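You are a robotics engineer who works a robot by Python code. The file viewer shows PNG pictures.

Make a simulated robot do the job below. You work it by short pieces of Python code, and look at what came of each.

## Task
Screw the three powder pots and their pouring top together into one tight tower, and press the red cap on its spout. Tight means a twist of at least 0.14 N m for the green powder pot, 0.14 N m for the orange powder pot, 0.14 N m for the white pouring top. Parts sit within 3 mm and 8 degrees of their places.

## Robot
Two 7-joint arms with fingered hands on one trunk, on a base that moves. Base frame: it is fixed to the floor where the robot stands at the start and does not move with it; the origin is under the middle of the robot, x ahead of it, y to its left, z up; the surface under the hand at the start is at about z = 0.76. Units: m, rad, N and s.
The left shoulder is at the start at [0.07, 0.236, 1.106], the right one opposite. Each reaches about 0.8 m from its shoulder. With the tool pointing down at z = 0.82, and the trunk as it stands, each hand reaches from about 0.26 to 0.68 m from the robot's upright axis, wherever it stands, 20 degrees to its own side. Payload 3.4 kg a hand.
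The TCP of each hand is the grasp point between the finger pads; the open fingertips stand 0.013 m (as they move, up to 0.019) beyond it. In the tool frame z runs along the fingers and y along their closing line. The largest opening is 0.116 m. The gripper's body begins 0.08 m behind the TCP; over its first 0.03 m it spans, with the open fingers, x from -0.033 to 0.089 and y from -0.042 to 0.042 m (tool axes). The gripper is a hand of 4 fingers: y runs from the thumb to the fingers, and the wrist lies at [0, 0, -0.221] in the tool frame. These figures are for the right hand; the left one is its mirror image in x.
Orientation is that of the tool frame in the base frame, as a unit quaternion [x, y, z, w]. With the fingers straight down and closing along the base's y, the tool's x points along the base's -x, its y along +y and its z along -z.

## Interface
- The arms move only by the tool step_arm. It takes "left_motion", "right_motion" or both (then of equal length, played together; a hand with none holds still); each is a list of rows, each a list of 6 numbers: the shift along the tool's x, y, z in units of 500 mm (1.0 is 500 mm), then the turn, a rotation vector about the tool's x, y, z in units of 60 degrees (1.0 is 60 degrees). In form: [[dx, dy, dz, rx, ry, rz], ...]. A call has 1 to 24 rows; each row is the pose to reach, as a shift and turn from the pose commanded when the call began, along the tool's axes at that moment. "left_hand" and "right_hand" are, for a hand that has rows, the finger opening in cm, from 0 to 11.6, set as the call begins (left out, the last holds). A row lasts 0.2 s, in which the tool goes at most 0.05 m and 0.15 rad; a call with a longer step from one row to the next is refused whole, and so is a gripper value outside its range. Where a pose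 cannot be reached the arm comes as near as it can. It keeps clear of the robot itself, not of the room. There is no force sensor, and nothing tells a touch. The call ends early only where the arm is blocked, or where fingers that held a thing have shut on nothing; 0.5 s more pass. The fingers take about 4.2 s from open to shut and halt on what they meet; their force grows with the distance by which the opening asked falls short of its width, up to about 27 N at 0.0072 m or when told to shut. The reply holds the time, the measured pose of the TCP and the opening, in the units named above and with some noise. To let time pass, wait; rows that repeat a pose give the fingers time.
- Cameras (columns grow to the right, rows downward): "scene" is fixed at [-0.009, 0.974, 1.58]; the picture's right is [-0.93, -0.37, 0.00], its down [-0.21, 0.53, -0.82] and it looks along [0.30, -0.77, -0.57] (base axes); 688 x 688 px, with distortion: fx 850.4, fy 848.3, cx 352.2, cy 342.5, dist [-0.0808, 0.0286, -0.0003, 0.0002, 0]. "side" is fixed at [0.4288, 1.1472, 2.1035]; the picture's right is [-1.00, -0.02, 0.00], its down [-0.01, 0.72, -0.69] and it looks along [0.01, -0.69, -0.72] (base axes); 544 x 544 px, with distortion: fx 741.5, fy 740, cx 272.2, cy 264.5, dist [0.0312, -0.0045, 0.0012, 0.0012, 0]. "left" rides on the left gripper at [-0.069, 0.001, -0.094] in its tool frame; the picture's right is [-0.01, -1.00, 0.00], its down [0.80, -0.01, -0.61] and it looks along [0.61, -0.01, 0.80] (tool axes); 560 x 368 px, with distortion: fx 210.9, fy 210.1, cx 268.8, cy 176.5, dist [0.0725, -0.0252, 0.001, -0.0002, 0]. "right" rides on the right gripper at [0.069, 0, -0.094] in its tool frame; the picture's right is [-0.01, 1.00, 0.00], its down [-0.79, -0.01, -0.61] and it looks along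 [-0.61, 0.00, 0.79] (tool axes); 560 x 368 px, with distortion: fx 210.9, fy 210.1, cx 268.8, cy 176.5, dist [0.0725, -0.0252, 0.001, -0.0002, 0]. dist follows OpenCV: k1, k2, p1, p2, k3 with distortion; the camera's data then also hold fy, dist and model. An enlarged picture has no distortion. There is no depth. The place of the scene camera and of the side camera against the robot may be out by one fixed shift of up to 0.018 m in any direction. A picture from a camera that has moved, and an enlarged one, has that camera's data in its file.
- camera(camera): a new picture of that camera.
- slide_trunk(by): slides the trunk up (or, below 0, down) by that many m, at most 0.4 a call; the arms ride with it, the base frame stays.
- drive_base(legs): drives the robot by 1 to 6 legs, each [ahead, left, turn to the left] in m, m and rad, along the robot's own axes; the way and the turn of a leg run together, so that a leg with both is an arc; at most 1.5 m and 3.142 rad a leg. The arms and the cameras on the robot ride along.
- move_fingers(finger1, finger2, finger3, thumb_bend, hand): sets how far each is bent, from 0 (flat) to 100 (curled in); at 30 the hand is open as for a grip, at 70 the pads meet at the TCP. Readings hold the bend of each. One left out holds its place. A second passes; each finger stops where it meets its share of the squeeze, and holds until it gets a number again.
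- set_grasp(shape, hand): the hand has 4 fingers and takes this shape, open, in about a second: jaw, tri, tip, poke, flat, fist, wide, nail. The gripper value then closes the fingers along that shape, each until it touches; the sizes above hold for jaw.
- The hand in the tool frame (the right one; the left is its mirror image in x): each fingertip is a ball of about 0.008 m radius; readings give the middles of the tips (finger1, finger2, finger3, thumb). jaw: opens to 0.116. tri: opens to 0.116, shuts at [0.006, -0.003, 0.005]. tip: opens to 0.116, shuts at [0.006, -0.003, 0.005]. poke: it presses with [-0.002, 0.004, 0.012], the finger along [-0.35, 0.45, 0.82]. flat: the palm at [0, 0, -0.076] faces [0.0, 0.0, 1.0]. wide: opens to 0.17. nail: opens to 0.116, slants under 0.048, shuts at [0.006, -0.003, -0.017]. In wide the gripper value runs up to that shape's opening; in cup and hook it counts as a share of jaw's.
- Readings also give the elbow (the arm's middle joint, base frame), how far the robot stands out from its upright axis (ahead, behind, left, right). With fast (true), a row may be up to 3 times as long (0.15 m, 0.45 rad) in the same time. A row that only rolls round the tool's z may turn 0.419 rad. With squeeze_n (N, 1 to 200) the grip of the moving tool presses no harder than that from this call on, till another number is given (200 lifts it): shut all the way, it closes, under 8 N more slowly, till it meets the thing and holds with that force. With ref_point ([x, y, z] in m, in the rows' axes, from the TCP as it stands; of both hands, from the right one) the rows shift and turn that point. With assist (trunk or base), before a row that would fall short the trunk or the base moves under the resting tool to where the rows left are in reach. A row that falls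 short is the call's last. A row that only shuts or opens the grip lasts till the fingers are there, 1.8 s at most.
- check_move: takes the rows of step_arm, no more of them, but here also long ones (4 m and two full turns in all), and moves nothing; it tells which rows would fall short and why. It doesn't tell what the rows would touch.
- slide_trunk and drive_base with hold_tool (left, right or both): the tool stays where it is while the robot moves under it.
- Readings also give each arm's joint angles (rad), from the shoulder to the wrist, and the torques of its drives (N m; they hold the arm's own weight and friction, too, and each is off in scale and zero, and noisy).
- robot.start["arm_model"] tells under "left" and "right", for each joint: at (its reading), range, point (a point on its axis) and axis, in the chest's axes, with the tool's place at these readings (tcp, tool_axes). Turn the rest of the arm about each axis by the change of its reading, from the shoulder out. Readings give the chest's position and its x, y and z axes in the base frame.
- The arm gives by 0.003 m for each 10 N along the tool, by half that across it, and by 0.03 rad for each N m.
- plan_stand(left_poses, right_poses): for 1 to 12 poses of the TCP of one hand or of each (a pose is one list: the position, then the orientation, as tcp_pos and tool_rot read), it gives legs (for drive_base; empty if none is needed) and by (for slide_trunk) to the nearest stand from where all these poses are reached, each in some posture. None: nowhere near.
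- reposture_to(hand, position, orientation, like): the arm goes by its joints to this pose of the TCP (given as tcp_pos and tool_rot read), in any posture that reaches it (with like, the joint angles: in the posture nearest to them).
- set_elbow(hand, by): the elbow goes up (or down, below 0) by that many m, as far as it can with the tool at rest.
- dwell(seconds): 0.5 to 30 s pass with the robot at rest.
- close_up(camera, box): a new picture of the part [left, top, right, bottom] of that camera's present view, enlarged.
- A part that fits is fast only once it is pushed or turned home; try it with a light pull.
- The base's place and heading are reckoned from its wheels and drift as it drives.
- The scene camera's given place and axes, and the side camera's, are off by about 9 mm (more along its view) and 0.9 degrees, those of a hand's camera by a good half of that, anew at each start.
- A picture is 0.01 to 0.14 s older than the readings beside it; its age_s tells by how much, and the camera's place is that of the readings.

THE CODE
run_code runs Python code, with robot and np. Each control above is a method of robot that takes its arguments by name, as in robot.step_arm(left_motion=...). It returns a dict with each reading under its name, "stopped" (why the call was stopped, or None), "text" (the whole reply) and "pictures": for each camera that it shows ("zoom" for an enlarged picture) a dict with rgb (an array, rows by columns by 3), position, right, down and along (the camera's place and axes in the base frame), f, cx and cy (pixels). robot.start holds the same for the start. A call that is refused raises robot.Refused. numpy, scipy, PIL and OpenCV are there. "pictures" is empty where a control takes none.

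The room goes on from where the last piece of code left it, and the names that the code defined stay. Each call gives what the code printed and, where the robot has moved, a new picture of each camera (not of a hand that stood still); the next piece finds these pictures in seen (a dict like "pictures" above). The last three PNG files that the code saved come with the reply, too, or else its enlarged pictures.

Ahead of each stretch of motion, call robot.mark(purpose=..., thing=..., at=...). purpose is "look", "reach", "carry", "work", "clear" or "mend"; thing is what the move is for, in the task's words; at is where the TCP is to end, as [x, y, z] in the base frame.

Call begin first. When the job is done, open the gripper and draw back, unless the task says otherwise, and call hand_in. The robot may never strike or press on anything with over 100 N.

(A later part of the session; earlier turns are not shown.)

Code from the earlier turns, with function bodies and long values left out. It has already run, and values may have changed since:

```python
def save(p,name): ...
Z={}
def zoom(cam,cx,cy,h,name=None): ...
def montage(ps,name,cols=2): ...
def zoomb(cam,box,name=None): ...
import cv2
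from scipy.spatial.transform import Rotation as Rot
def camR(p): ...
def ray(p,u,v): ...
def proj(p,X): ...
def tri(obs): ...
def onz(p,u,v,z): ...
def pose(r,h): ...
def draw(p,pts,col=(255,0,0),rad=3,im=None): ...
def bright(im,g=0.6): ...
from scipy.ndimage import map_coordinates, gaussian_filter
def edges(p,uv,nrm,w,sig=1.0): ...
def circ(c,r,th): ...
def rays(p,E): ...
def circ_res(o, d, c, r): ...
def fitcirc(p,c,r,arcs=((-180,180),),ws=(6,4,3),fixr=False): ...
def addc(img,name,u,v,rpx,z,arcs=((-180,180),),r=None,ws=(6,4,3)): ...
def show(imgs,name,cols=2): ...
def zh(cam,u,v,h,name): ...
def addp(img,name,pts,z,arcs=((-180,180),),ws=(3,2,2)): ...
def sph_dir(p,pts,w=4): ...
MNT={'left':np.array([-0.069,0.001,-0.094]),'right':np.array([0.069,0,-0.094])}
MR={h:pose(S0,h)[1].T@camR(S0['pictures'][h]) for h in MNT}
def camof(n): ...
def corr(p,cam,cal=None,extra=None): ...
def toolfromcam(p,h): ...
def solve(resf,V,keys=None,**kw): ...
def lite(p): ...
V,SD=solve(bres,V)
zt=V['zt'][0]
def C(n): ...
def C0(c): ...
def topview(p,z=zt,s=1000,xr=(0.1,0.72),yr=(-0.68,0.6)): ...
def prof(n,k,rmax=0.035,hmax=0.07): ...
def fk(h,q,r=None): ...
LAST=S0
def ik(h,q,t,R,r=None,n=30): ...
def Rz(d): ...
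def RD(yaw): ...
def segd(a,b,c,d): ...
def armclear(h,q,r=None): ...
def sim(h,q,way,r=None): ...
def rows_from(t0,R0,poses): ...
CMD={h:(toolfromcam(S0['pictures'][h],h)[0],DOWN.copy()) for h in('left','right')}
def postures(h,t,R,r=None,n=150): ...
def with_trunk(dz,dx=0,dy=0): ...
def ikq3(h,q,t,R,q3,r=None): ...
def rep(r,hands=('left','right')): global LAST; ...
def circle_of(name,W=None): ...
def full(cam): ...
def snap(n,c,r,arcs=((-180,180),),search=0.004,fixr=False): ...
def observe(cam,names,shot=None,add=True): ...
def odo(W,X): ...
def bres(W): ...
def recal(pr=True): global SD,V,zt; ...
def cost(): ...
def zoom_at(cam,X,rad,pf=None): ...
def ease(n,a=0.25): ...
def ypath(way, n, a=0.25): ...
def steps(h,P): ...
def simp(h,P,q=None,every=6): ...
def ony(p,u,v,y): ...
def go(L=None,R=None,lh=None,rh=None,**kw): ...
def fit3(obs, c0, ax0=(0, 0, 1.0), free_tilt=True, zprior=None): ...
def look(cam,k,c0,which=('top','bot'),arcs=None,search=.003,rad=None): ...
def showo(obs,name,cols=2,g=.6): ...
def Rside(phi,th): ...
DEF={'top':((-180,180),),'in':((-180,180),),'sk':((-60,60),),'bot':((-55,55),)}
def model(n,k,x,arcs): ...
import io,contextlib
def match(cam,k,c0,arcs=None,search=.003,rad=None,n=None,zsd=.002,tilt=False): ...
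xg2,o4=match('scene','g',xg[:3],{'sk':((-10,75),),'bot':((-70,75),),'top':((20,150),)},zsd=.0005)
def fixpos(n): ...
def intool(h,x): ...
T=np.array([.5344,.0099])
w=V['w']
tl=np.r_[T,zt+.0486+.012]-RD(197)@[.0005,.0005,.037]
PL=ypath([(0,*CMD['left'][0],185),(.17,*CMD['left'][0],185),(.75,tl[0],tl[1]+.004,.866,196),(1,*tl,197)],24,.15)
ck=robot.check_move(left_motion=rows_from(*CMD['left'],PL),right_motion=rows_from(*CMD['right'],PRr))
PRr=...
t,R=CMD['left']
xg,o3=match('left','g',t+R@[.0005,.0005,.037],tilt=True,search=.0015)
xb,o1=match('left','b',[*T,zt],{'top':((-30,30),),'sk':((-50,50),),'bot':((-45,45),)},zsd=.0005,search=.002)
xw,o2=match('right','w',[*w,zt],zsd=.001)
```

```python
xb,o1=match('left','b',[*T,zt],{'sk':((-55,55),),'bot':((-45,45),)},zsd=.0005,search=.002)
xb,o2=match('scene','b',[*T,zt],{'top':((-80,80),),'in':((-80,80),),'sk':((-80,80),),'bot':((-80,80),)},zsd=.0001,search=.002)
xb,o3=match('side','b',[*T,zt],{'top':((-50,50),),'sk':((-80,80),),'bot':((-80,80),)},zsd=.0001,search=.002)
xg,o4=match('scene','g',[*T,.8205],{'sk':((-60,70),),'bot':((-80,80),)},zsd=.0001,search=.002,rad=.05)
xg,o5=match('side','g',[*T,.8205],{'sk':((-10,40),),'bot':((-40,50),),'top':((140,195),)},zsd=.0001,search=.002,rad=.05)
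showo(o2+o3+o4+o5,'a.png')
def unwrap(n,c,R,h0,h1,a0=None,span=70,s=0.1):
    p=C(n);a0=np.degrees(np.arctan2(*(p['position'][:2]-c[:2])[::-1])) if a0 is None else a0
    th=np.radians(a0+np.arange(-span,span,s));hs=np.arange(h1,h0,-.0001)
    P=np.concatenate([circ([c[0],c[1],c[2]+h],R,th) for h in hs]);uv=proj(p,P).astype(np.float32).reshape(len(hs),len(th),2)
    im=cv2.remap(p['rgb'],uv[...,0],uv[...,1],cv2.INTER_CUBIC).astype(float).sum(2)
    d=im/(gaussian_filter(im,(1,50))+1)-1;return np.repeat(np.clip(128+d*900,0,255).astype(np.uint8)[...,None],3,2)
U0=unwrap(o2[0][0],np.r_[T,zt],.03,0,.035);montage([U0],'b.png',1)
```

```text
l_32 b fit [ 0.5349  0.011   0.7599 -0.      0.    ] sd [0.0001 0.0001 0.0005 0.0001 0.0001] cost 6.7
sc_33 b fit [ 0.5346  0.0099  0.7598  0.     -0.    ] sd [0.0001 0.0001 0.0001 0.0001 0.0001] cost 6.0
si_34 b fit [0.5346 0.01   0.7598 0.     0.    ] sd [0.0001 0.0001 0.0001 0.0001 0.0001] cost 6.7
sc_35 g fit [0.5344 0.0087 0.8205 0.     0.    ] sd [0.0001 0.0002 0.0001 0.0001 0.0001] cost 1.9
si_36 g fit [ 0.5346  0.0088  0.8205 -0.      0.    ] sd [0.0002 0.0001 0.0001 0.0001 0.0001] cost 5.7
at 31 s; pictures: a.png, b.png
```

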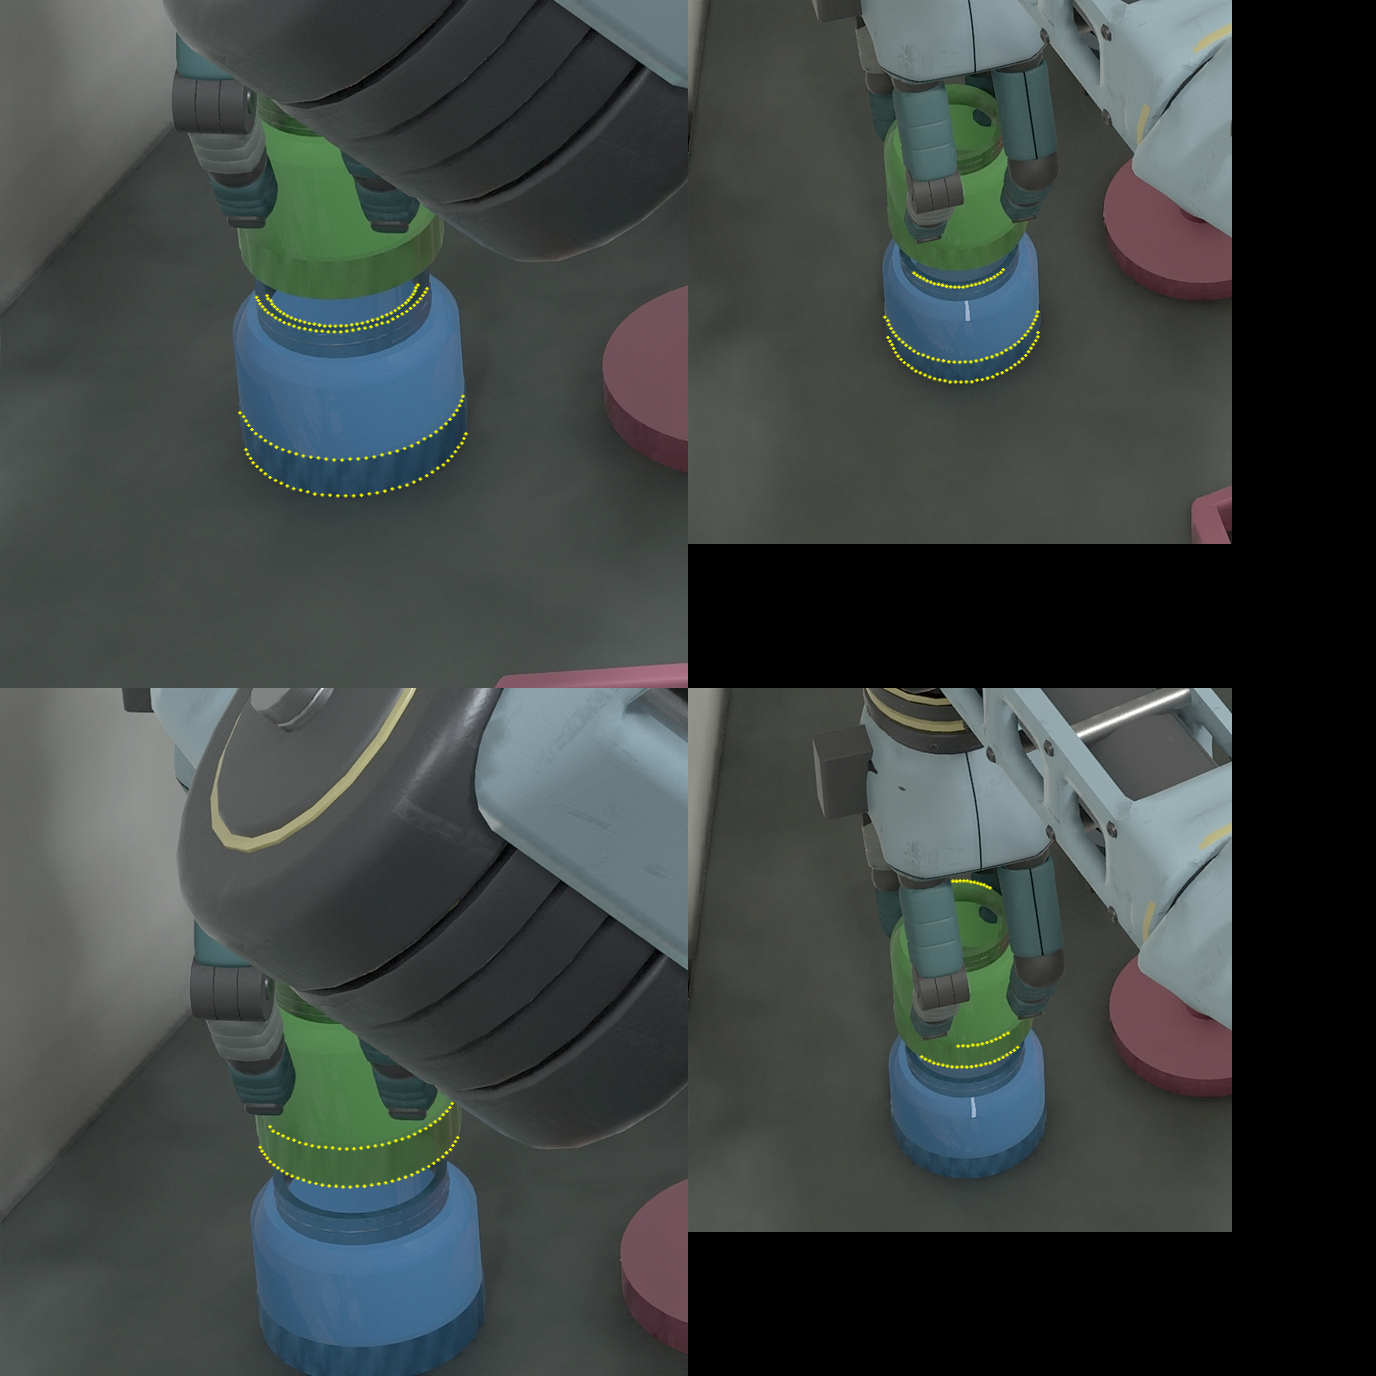

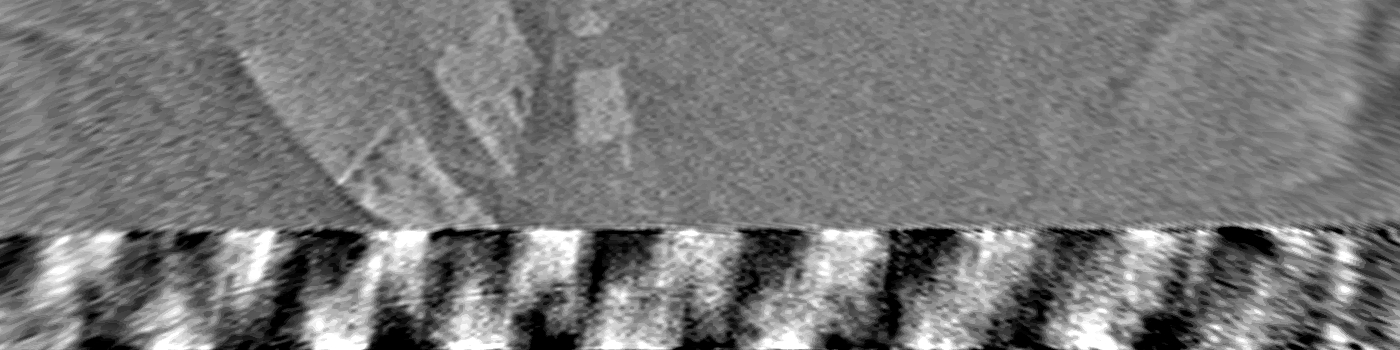

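```python
T=np.array([.5346,.0099])
t0=CMD['left'][0];t1=t0+[.0002,.0012,0]
PL=ypath([(0,*t0,197),(.45,t1[0],t1[1],t0[2]-.009,197),(1,t1[0],t1[1],t0[2]-.0185,197)],9,.3)
w=np.array([.5177,-.5239])
PRr=ypath([(0,*CMD['right'][0],200),(.6,*w,.788,208),(1,*w,.7748,212)],9,.3)
robot.mark(purpose='carry',thing='green powder pot',at=[*map(float,PL[-1][0])])
r=go(PL,PRr,None,4.4)
FIX={'sk':((-75,75),),'bot':((-80,80),)}
def height(cam,k,xy,z0,arcs=FIX,rng_=.005,n=None):
    # bottom height of a part whose axis is at xy
    n=n or zoom_at(cam,[*xy,z0+.01],.05);p=C(n)
    G=[gaussian_filter((p['rgb'][...,i]/255.)**0.6*255,1.3) for i in range(3)];best=(-1,None)
    for z in np.arange(z0-rng_,z0+rng_,.0001):
        M=model(n,k,np.r_[xy,z,0,0],arcs);uv=np.concatenate([m[3] for m in M]);nr=np.concatenate([m[4] for m in M])
        s=np.sqrt(np.linalg.norm([map_coordinates(I,(uv+nr).T[::-1],order=1,mode='nearest')-map_coordinates(I,(uv-nr).T[::-1],order=1,mode='nearest') for I in G],axis=0)).mean()
        if s>best[0]: best=(s,z)
    print(cam,k,'bottom over table mm',round((best[1]-zt)*1000,2));return best[1],n
def state_g():
    xb,o2=match('scene','b',[*T,zt],FIX,zsd=.0001,search=.002,rad=.05)
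    z,n=height('scene','g',xb[:2],zt+.044,n=o2[0][0])
    t,R=CMD['left'];xg,o3=match('left','g',t+R@[.0005,.0005,.0365],tilt=True,search=.0015);print(intool('left',xg))
    return xb,n
xb,n=state_g();U1=unwrap(n,xb[:3],.03,0,.014)
xw,o2=match('right','w',[*w,zt],zsd=.002);print(intool('right',xw))
xw2,o3=match('scene','w',[*w,zt],zsd=.0001,rad=.05)
montage([bright(Z[n]['rgb']),bright(Z[zoom_at('side',[*w,.78],.05)]['rgb'])],'a.png')
```

```text
t 33.6 stopped None chest [0.0815, -0.0012, 1.2741] base [0.0823, 0.0019, 0.002]
left [0.5332 0.0107 0.8422] z [-0.004 -0.003 -1.   ] x [ 0.956  0.295 -0.004] w 0.0352 q [0.792, 0.169, -1.187, 1.319, -2.356, 1.548, 2.873] tau [8.82, -0.69, 2.85, 1.04, -0.12, -0.5, 0.0] elbow [0.3544, 0.2547, 1.093]
right [ 0.5183 -0.522   0.7744] z [-0.001 -0.004 -1.   ] x [ 0.849  0.529 -0.003] w 0.0431 q [1.19, 1.016, -2.07, 0.937, -1.192, 0.796, -2.304] tau [11.11, 3.18, 2.49, -1.68, 0.0, -0.12, 0.07] elbow [0.2995, -0.4549, 1.2003]
   err mm [-0.8 -0.7  3.3] rot [-0.003  0.004  0.002] tips [[-0.0182, 0.0231, 0.004], [0.0189, 0.026, 0.0041], [0.0189, -0.0252, 0.0039], [-0.0176, -0.0243, 0.0043]] [59.0, 58.0, 59.0, 58.0]
   err mm [ 0.6  1.9 -0.4] rot [-0.004  0.001 -0.001] tips [[0.0187, 0.0298, 0.0055], [-0.019, 0.0302, 0.0053], [-0.0183, -0.0295, 0.005], [0.0179, -0.0303, 0.0048]] [55.0, 55.0, 55.0, 55.0]
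sc_37 b fit [ 0.5345  0.0097  0.7598 -0.     -0.    ] sd [0.0001 0.0002 0.0001 0.0001 0.0001] cost 2.6
scene g bottom over table mm 46.2
l_38 g fit [ 0.5348  0.0112  0.8025 -0.0006  0.0013] sd [0.0001 0.0002 0.0002 0.0038 0.0036] cost 3.2
(array([0.0008, 0.0004, 0.0364]), array([-0.0017,  0.0019, -1.    ]))
r_39 w fit [ 0.5184 -0.525   0.7605  0.     -0.    ] sd [0.0001 0.0001 0.0002 0.0001 0.0001] cost 2.8
(array([0.    , 0.0013, 0.0143]), array([ 0.0001,  0.0034, -1.    ]))
sc_40 w fit [ 0.5159 -0.5271  0.7598  0.      0.    ] sd [0.0001 0.0002 0.0001 0.0001 0.0001] cost 29.7
at 34 s; pictures: scene, right, left, side, a.png
```

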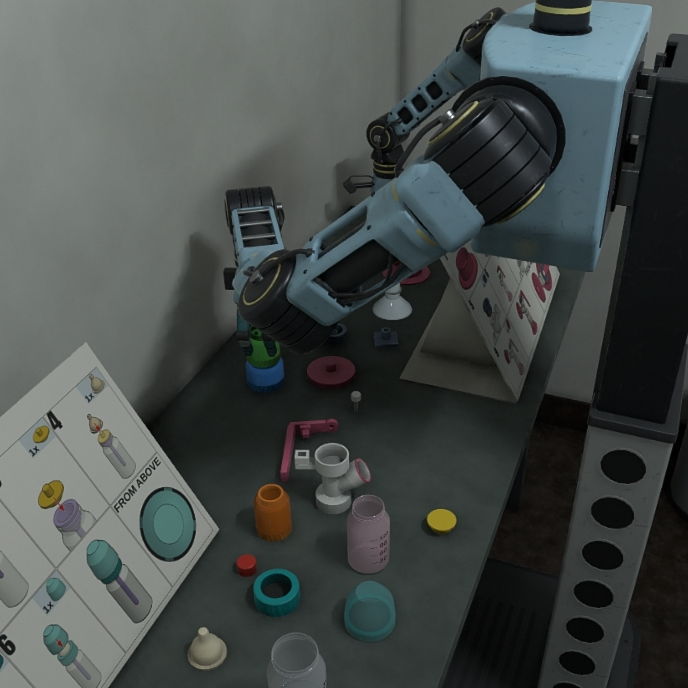

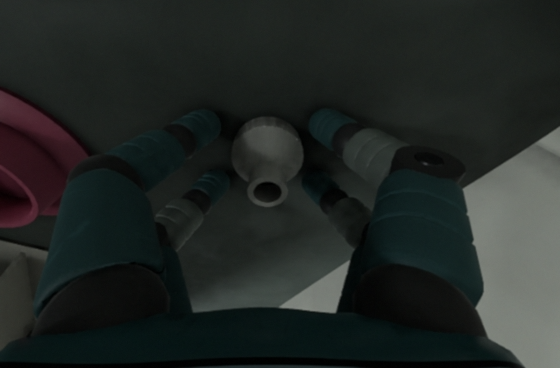

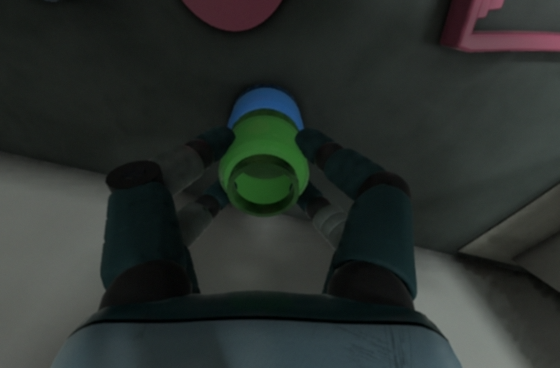

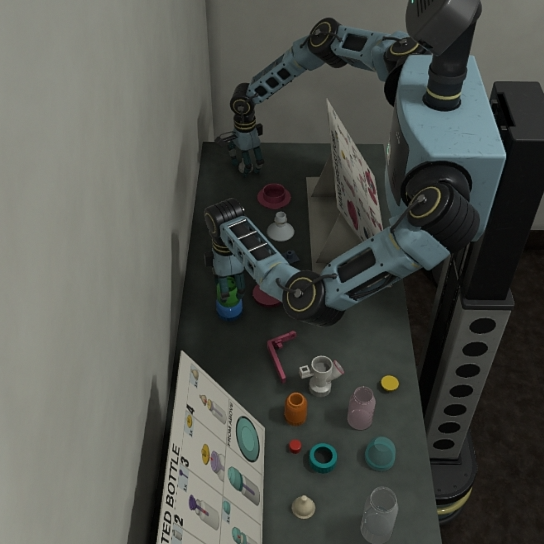

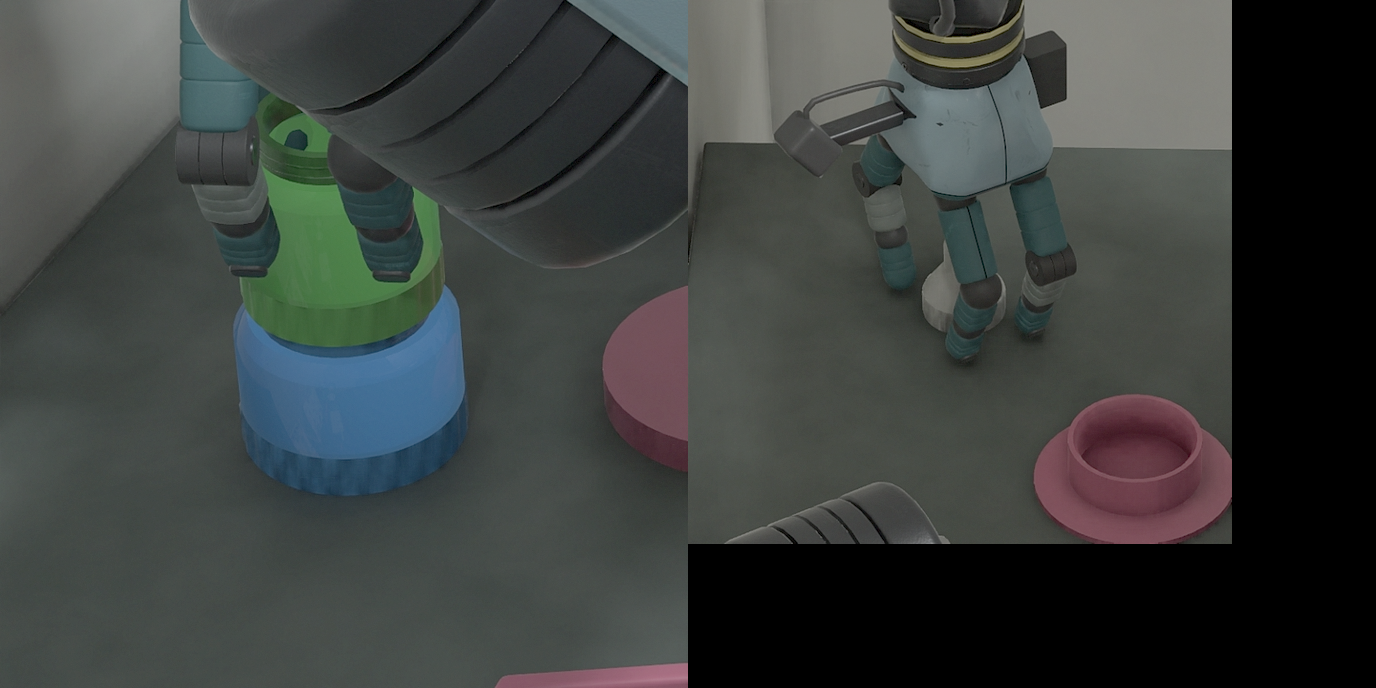

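```python
YAW={'left':197,'right':212}
def screw(h,deg,dz,n,off,a=.2):
    t0,R0=CMD[h];c=t0+R0@np.r_[off,0];out=[]
    for s in ease(n,a):
        R=Rz(-deg*s)@R0;out.append((c-R@np.r_[off,0]+[0,0,-dz*s],R))
    return out
PL=screw('left',97,.0008,8,[.0005,.0004]);print(steps('left',PL))
PRr=[(CMD['right'][0]+[.0006,-.001,0],CMD['right'][1])]
robot.mark(purpose='work',thing='green powder pot',at=[*map(float,PL[-1][0])])
try: r=go(PL,PRr,None,0)
except robot.Refused as e:
    print(e);PL=screw('left',97,.0008,14,[.0005,.0004],.15);r=go(PL,PRr,None,0)
YAW['left']-=97
xb,n=state_g();U2=unwrap(n,xb[:3],.03,0,.014)
xw,o2=match('right','w',[*w,zt],zsd=.002,tilt=True);print(intool('right',xw))
montage([bright(Z[n]['rgb']),bright(Z[o2[0][0]]['rgb'])],'a.png');montage([U1,U2],'b.png',1)
```

```text
(np.float64(0.0002), 0.248)
t 35.9 stopped None chest [0.0835, -0.0014, 1.2753] base [0.0823, 0.0018, 0.002]
left [0.5343 0.0102 0.8417] z [-0.     0.003 -1.   ] x [ 0.178 -0.984 -0.003] w 0.0354 q [0.976, 0.213, -1.447, 1.318, -2.136, 1.417, 1.288] tau [8.96, -1.13, 3.46, 1.51, 0.44, -0.31, -0.04] elbow [0.3799, 0.2674, 1.1242]
right [ 0.519  -0.5233  0.7751] z [-0.001 -0.004 -1.   ] x [ 0.849  0.529 -0.003] w 0.0174 q [1.189, 1.014, -2.068, 0.934, -1.189, 0.798, -2.309] tau [10.59, 3.57, 2.45, -1.93, -0.01, -0.1, 0.04] elbow [0.2994, -0.452, 1.2]
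   err mm [-0.6 -1.6  3.6] rot [0.003 0.    0.004] tips [[-0.0182, 0.0231, 0.004], [0.0189, 0.026, 0.0041], [0.0189, -0.0252, 0.0039], [-0.0176, -0.0243, 0.0043]] [59.0, 58.0, 59.0, 58.0]
   err mm [0.7 1.6 0.3] rot [-0.004  0.001 -0.001] tips [[0.0188, 0.0157, 0.0037], [-0.0188, 0.0168, 0.0038], [-0.0192, -0.0162, 0.0041], [0.0204, -0.0131, 0.0028]] [65.0, 64.0, 65.0, 65.0]
sc_42 b fit [ 0.5347  0.0093  0.7598 -0.     -0.    ] sd [0.0001 0.0002 0.0001 0.0001 0.0001] cost 3.8
scene g bottom over table mm 45.4
l_43 g fit [0.5347 0.011  0.8017 0.0036 0.0006] sd [0.0002 0.0001 0.0002 0.0037 0.0038] cost 4.4
(array([0.0008, 0.0004, 0.0364]), array([ 0.0003, -0.0018, -1.    ]))
r_44 w fit [ 0.5168 -0.5267  0.7609 -0.0018  0.0161] sd [0.0002 0.0002 0.0004 0.0062 0.0067] cost 5.3
(array([-0.0022,  0.0007,  0.0139]), array([ 0.0136,  0.0089, -0.9999]))
at 36 s; pictures: scene, right, left, side, a.png, b.png
```

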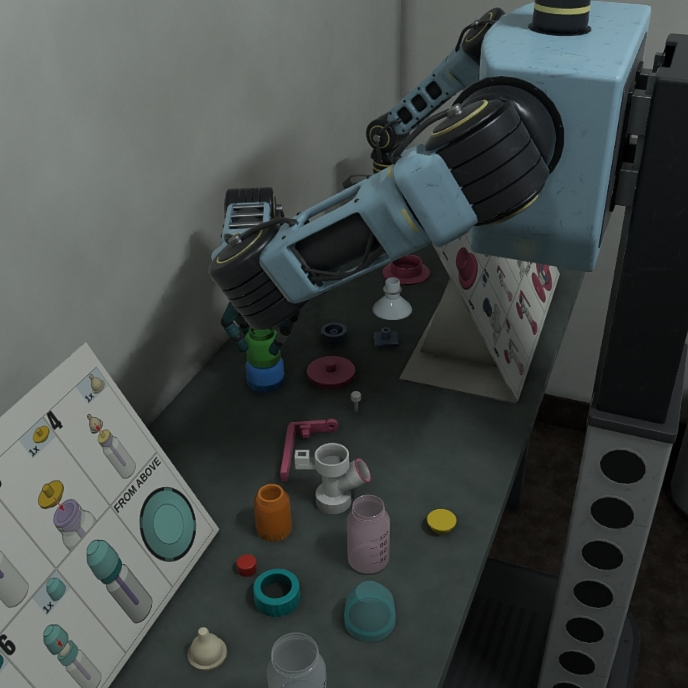

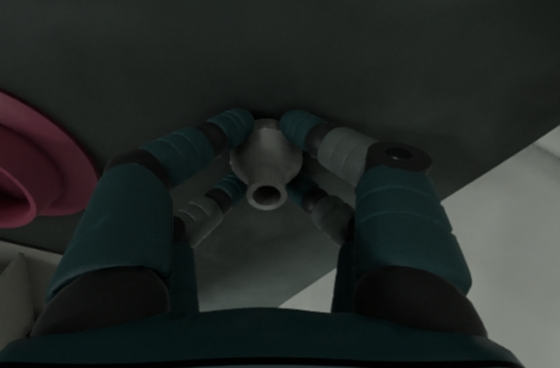

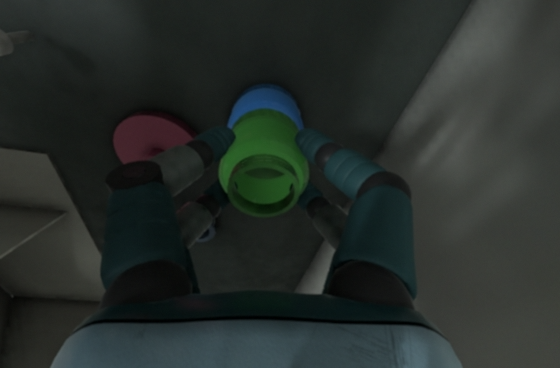

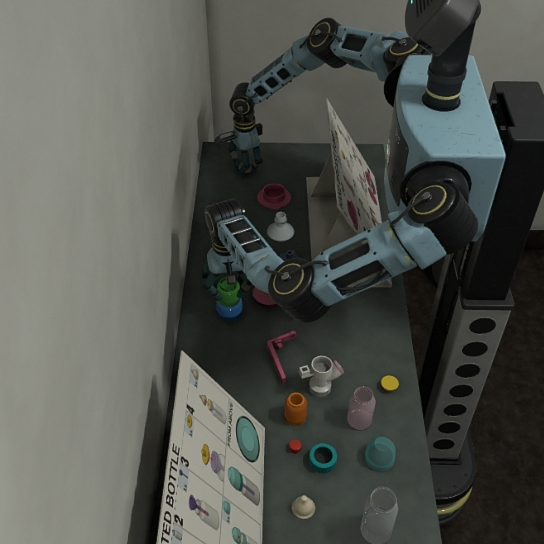

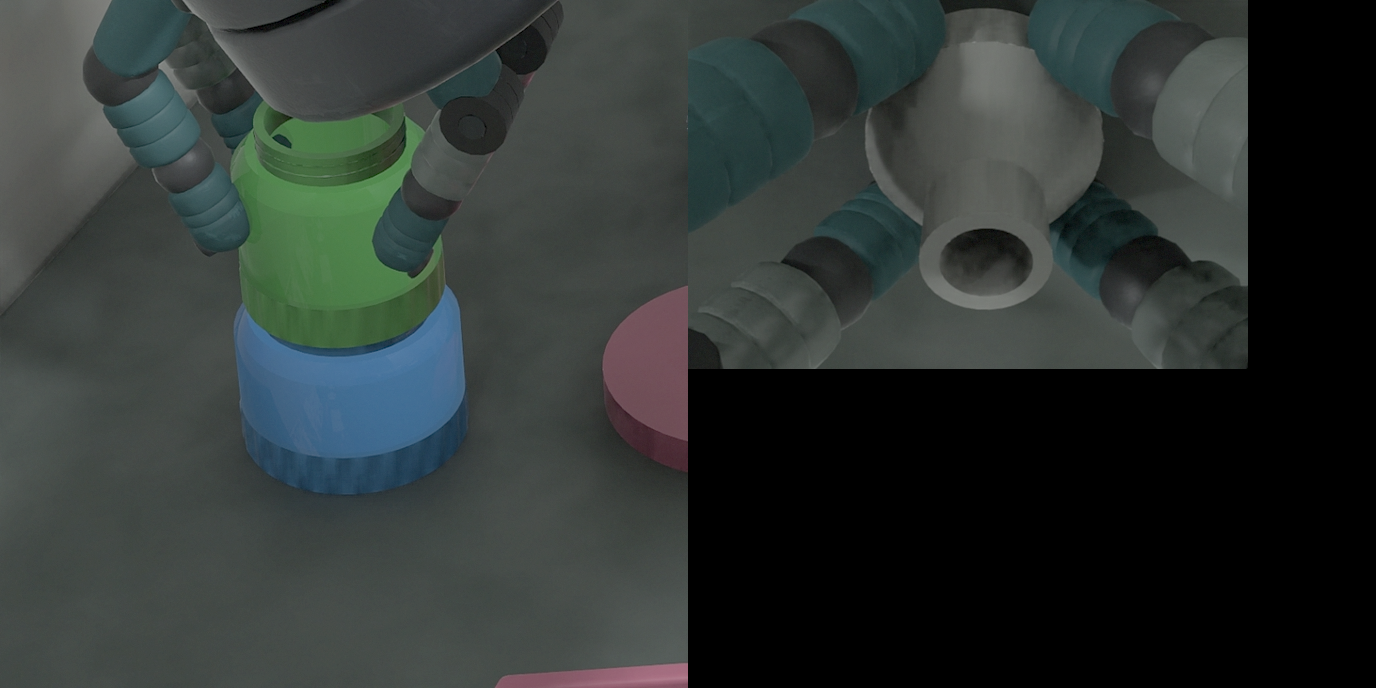

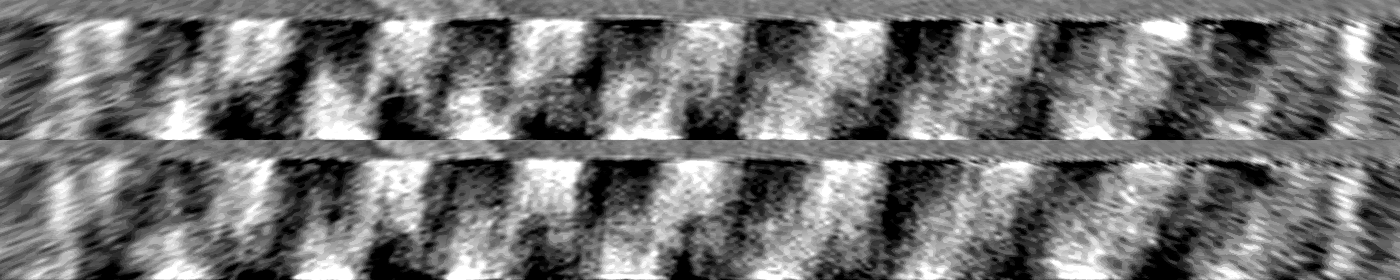

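```python
PL=screw('left',243,.0021,16,[.0005,.0004],.15);print(steps('left',PL))
ck=robot.check_move(left_motion=rows_from(*CMD['left'],PL));print(ck['text'])
if 'every row' in ck['text']:
    r=go(PL);YAW['left']-=243
    xb,n=state_g();U3=unwrap(n,xb[:3],.03,0,.014)
    montage([bright(Z[n]['rgb']),bright(Z[zoom_at('side',[*T,.8],.05)]['rgb'])],'a.png');montage([U2,U3],'b.png',1)
```

```text
(np.float64(0.0002), 0.302)
every row is in reach
left fingertips at the last pose, as now bent (base frame): [[0.533, -0.019, 0.832], [0.565, 0.002, 0.832], [0.534, 0.043, 0.832], [0.505, 0.02, 0.832]]
t 39.7 stopped None chest [0.0829, -0.0024, 1.2758] base [0.0823, 0.0018, 0.002]
left [0.5342 0.0091 0.838 ] z [-0.003 -0.003 -1.   ] x [ 0.799  0.601 -0.004] w 0.0354 q [1.262, 0.19, -1.852, 1.312, -1.792, 1.171, -2.859] tau [10.71, 0.49, 3.41, -1.22, -0.19, 0.1, -0.05] elbow [0.4101, 0.2638, 1.1832]
   err mm [ 0.3 -2.1  2. ] rot [-0.003  0.003 -0.001] tips [[-0.0182, 0.0231, 0.004], [0.0189, 0.026, 0.0041], [0.0189, -0.0252, 0.0039], [-0.0189, -0.0244, 0.0044]] [59.0, 58.0, 59.0, 58.0]
sc_45 b fit [ 0.5346  0.0091  0.7598 -0.     -0.    ] sd [0.0001 0.0002 0.0001 0.0001 0.0001] cost 5.1
scene g bottom over table mm 43.4
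l_46 g fit [ 0.5346  0.0113  0.7997 -0.0009  0.001 ] sd [0.0001 0.0001 0.0002 0.0037 0.0038] cost 2.9
(array([0.0008, 0.0003, 0.0363]), array([-0.0031, -0.0003, -1.    ]))
at 40 s; pictures: scene, left, side, a.png, b.png
```

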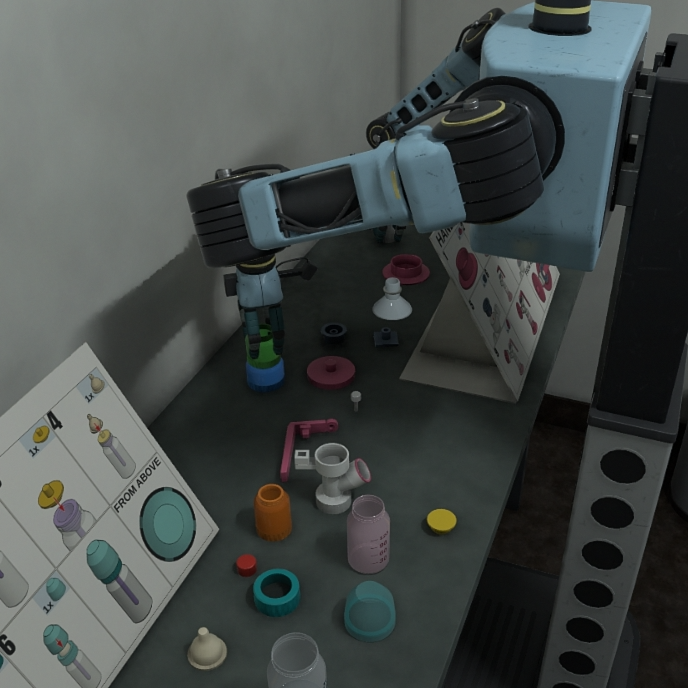

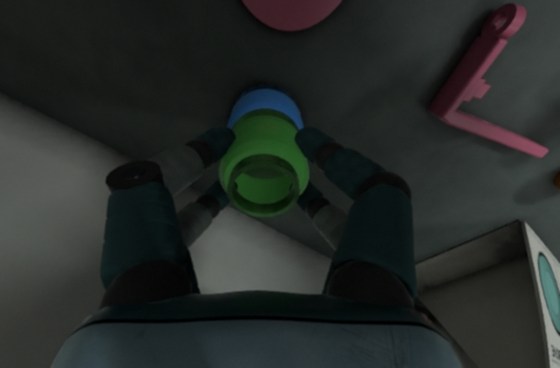

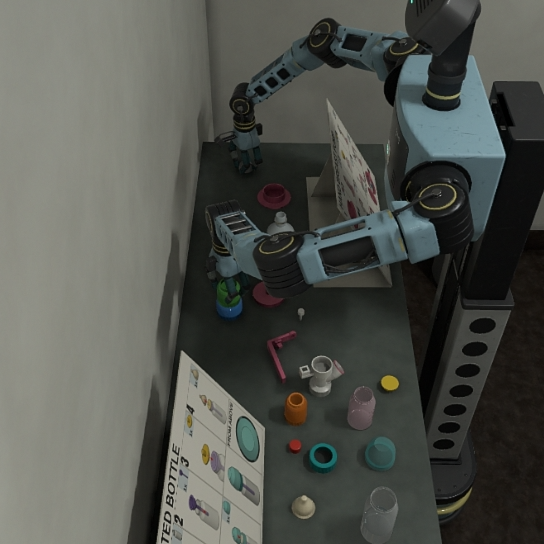

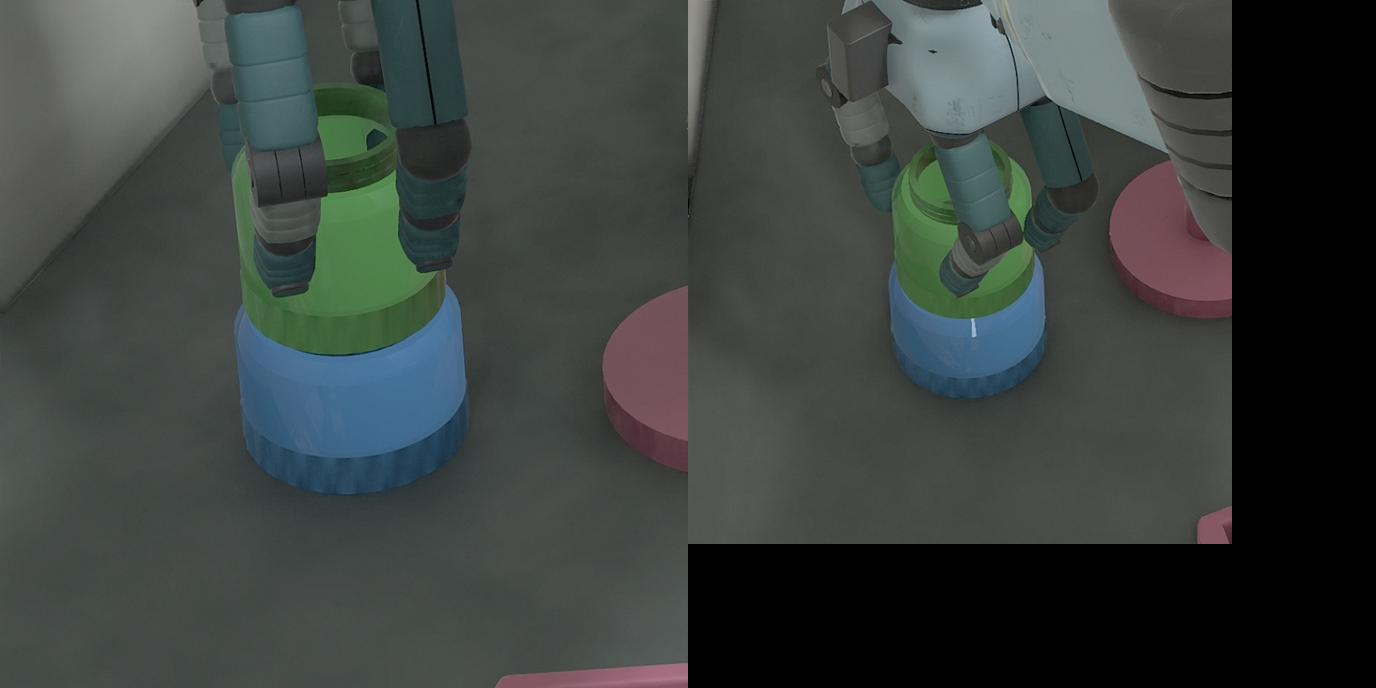

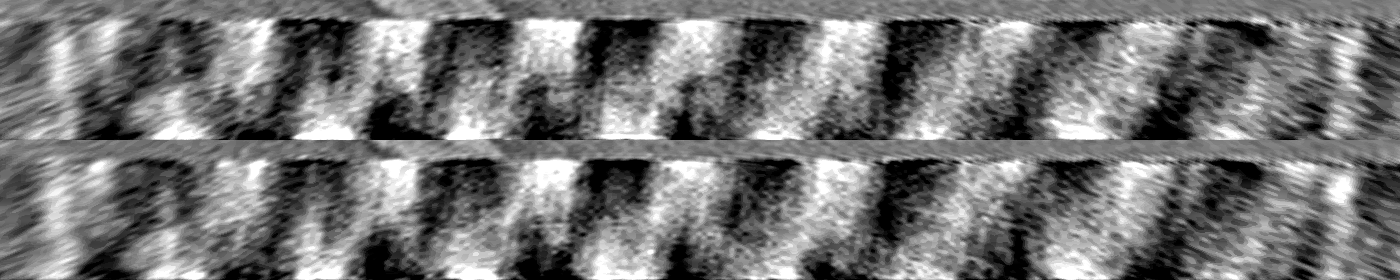

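```python
for k,n,c in(('b','sc_33',np.array([.5346,.0099])),('g','sc_g',V['g']),('o','sc_o',V['o'])):
    p=C(n);r=V[k+'_top'][1];H=V[k+'_top'][0];a0=np.arctan2(*(p['position'][:2]-c)[::-1]);th=a0+np.radians(np.arange(-40,40,1.))
    I=p['rgb'].astype(float).sum(2)
    print(k,[(round((H-h)*1000,1),int(map_coordinates(I,proj(p,circ([*c,zt+h],r,th)).T[::-1],order=1).mean())) for h in np.arange(H+.001,H-.012,-.0005)])
u,v=proj(corr(full('scene'),'scene'),[*T,zt+.04])[0]
p=zoom('scene',int(u),int(v)+3,22);p2=Z['sc_33']
montage([bright(p['rgb']),cv2.resize(bright(p2['rgb'])[220:440,240:460],(688,688),interpolation=cv2.INTER_CUBIC)],'a.png')
```

```text
b [(np.float64(-1.0), 88), (np.float64(-0.5), 88), (np.float64(0.0), 109), (np.float64(0.5), 120), (np.float64(1.0), 123), (np.float64(1.5), 118), (np.float64(2.0), 120), (np.float64(2.5), 121), (np.float64(3.0), 120), (np.float64(3.5), 122), (np.float64(4.0), 139), (np.float64(4.5), 118), (np.float64(5.0), 118), (np.float64(5.5), 119), (np.float64(6.0), 119), (np.float64(6.5), 120), (np.float64(7.0), 120), (np.float64(7.5), 118), (np.float64(8.0), 114), (np.float64(8.5), 166), (np.float64(9.0), 211), (np.float64(9.5), 208), (np.float64(10.0), 207), (np.float64(10.5), 209), (np.float64(11.0), 218), (np.float64(11.5), 220), (np.float64(12.0), 219)]
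g [(np.float64(-1.0), 232), (np.float64(-0.5), 236), (np.float64(0.0), 188), (np.float64(0.5), 157), (np.float64(1.0), 158), (np.float64(1.5), 158), (np.float64(2.0), 158), (np.float64(2.5), 180), (np.float64(3.0), 153), (np.float64(3.5), 151), (np.float64(4.0), 159), (np.float64(4.5), 158), (np.float64(5.0), 157), (np.float64(5.5), 208), (np.float64(6.0), 182), (np.float64(6.5), 157), (np.float64(7.0), 159), (np.float64(7.5), 158), (np.float64(8.0), 157), (np.float64(8.5), 163), (np.float64(9.0), 168), (np.float64(9.5), 167), (np.float64(10.0), 168), (np.float64(10.5), 168), (np.float64(11.0), 175), (np.float64(11.5), 179), (np.float64(12.0), 179)]
o [(np.float64(-1.0), 194), (np.float64(-0.5), 194), (np.float64(0.0), 164), (np.float64(0.5), 145), (np.float64(1.0), 147), (np.float64(1.5), 146), (np.float64(2.0), 146), (np.float64(2.5), 157), (np.float64(3.0), 146), (np.float64(3.5), 143), (np.float64(4.0), 148), (np.float64(4.5), 146), (np.float64(5.0), 146), (np.float64(5.5), 167), (np.float64(6.0), 174), (np.float64(6.5), 149), (np.float64(7.0), 147), (np.float64(7.5), 146), (np.float64(8.0), 145), (np.float64(8.5), 184), (np.float64(9.0), 230), (np.float64(9.5), 228), (np.float64(10.0), 228), (np.float64(10.5), 228), (np.float64(11.0), 228), (np.float64(11.5), 227)]
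at 40 s; pictures: a.png
```

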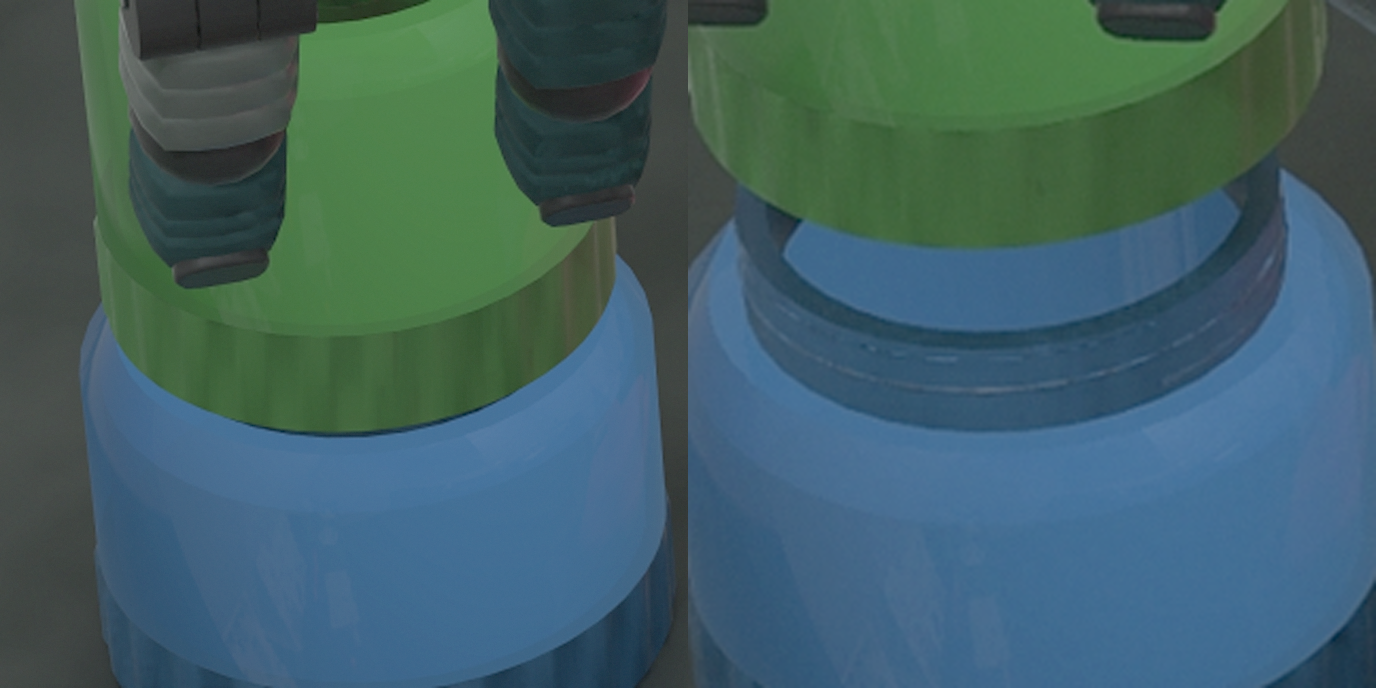

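```python
robot.mark(purpose='work',thing='green powder pot',at=[*map(float,CMD['left'][0])])
PL=[CMD['left']]*3+screw('left',-338,0,18,[.0005,.0004],.17);print(steps('left',PL))
ck=robot.check_move(left_motion=rows_from(*CMD['left'],PL));print(ck['text'])
if 'every row' in ck['text']:
    r=go(PL,None,5.2)
    xb,o2=match('scene','b',[*T,zt],FIX,zsd=.0001,search=.002,rad=.05);height('scene','g',xb[:2],zt+.044,n=o2[0][0])
    r=go([CMD['left']],None,0)
    P=screw('left',187,.0015,13,[.0005,.0004],.2);PL=[(t-[0,0,.0035*min(1,(i+1)/2)],R) for i,(t,R) in enumerate(P)]
    r=go(PL);YAW['left']+=338-187
    def state_g(zin=.0335):
        xb,o2=match('scene','b',[*T,zt],FIX,zsd=.0001,search=.002,rad=.05)
        z,n=height('scene','g',xb[:2],zt+.043,n=o2[0][0])
        t,R=CMD['left'];xg,o3=match('left','g',t+R@[.0005,.0005,zin],tilt=True,search=.0015);print(intool('left',xg))
        return xb,n
    xb,n=state_g();U4=unwrap(n,xb[:3],.03,0,.014)
    montage([bright(Z[n]['rgb']),bright(Z[zoom_at('side',[*T,.8],.05)]['rgb'])],'a.png');montage([U3,U4],'b.png',1)
```

```text
(np.float64(0.0002), 0.38)
every row is in reach
left fingertips at the last pose, as now bent (base frame): [[0.522, -0.017, 0.832], [0.559, -0.009, 0.832], [0.546, 0.041, 0.832], [0.509, 0.03, 0.832]]
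t 45.2 stopped None chest [0.0848, -0.0012, 1.2769] base [0.0823, 0.0018, 0.002]
left [0.535  0.0086 0.8362] z [-0.002  0.002 -1.   ] x [ 0.966  0.26  -0.002] w 0.0526 q [0.805, 0.171, -1.222, 1.304, -2.34, 1.518, 2.847] tau [11.27, -1.67, 4.12, 2.69, 0.15, -0.05, 0.02] elbow [0.3567, 0.2587, 1.0934]
   err mm [ 1.  -2.9  0.2] rot [0.002 0.002 0.001] tips [[-0.019, 0.0334, 0.0037], [0.0193, 0.034, 0.0035], [0.0196, -0.0335, 0.0046], [-0.0193, -0.0342, 0.004]] [52.0, 52.0, 52.0, 52.0]
sc_48 b fit [ 0.5349  0.0097  0.7598 -0.     -0.    ] sd [0.0001 0.0002 0.0001 0.0001 0.0001] cost 4.2
scene g bottom over table mm 43.4
t 47.7 stopped None chest [0.0849, -0.0013, 1.2769] base [0.0823, 0.0018, 0.002]
left [0.5334 0.0104 0.8367] z [ 0.002  0.002 -1.   ] x [0.966 0.26  0.002] w 0.0358 q [0.803, 0.178, -1.223, 1.312, -2.342, 1.518, 2.85] tau [10.65, -1.11, 3.87, 3.16, 0.1, -0.05, 0.07] elbow [0.3551, 0.2573, 1.0935]
   err mm [-0.6 -1.1  0.7] rot [ 0.002 -0.002  0.001] tips [[-0.0188, 0.025, 0.0036], [0.0188, 0.0269, 0.0039], [0.0185, -0.0244, 0.0044], [-0.0201, -0.0228, 0.0042]] [59.0, 57.0, 59.0, 58.0]
t 51.0 stopped None chest [0.083, -0.0014, 1.2776] base [0.0823, 0.0018, 0.002]
left [0.5347 0.0102 0.8333] z [-0.006  0.002 -1.   ] x [-0.99  -0.144  0.006] w 0.0358 q [1.108, 0.206, -1.658, 1.285, -1.965, 1.283, -0.272] tau [10.42, 0.77, 3.51, -0.55, -0.31, 0.07, -0.01] elbow [0.3949, 0.265, 1.1533]
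   err mm [-0.4 -0.7  2.3] rot [0.002 0.006 0.005] tips [[-0.0188, 0.025, 0.0036], [0.0188, 0.0269, 0.0039], [0.0185, -0.0244, 0.0044], [-0.0201, -0.0228, 0.0042]] [59.0, 57.0, 59.0, 58.0]
sc_49 b fit [ 0.5341  0.0108  0.7598 -0.     -0.    ] sd [0.0001 0.0002 0.0001 0.0001 0.0001] cost 5.3
scene g bottom over table mm 41.9
l_50 g fit [ 0.5345  0.0112  0.7989 -0.0016 -0.0034] sd [0.0001 0.0002 0.0002 0.0039 0.0038] cost 4.8
(array([0.0005, 0.0004, 0.0322]), array([ 0.0056,  0.0025, -1.    ]))
at 51 s; pictures: scene, left, side, a.png, b.png
```

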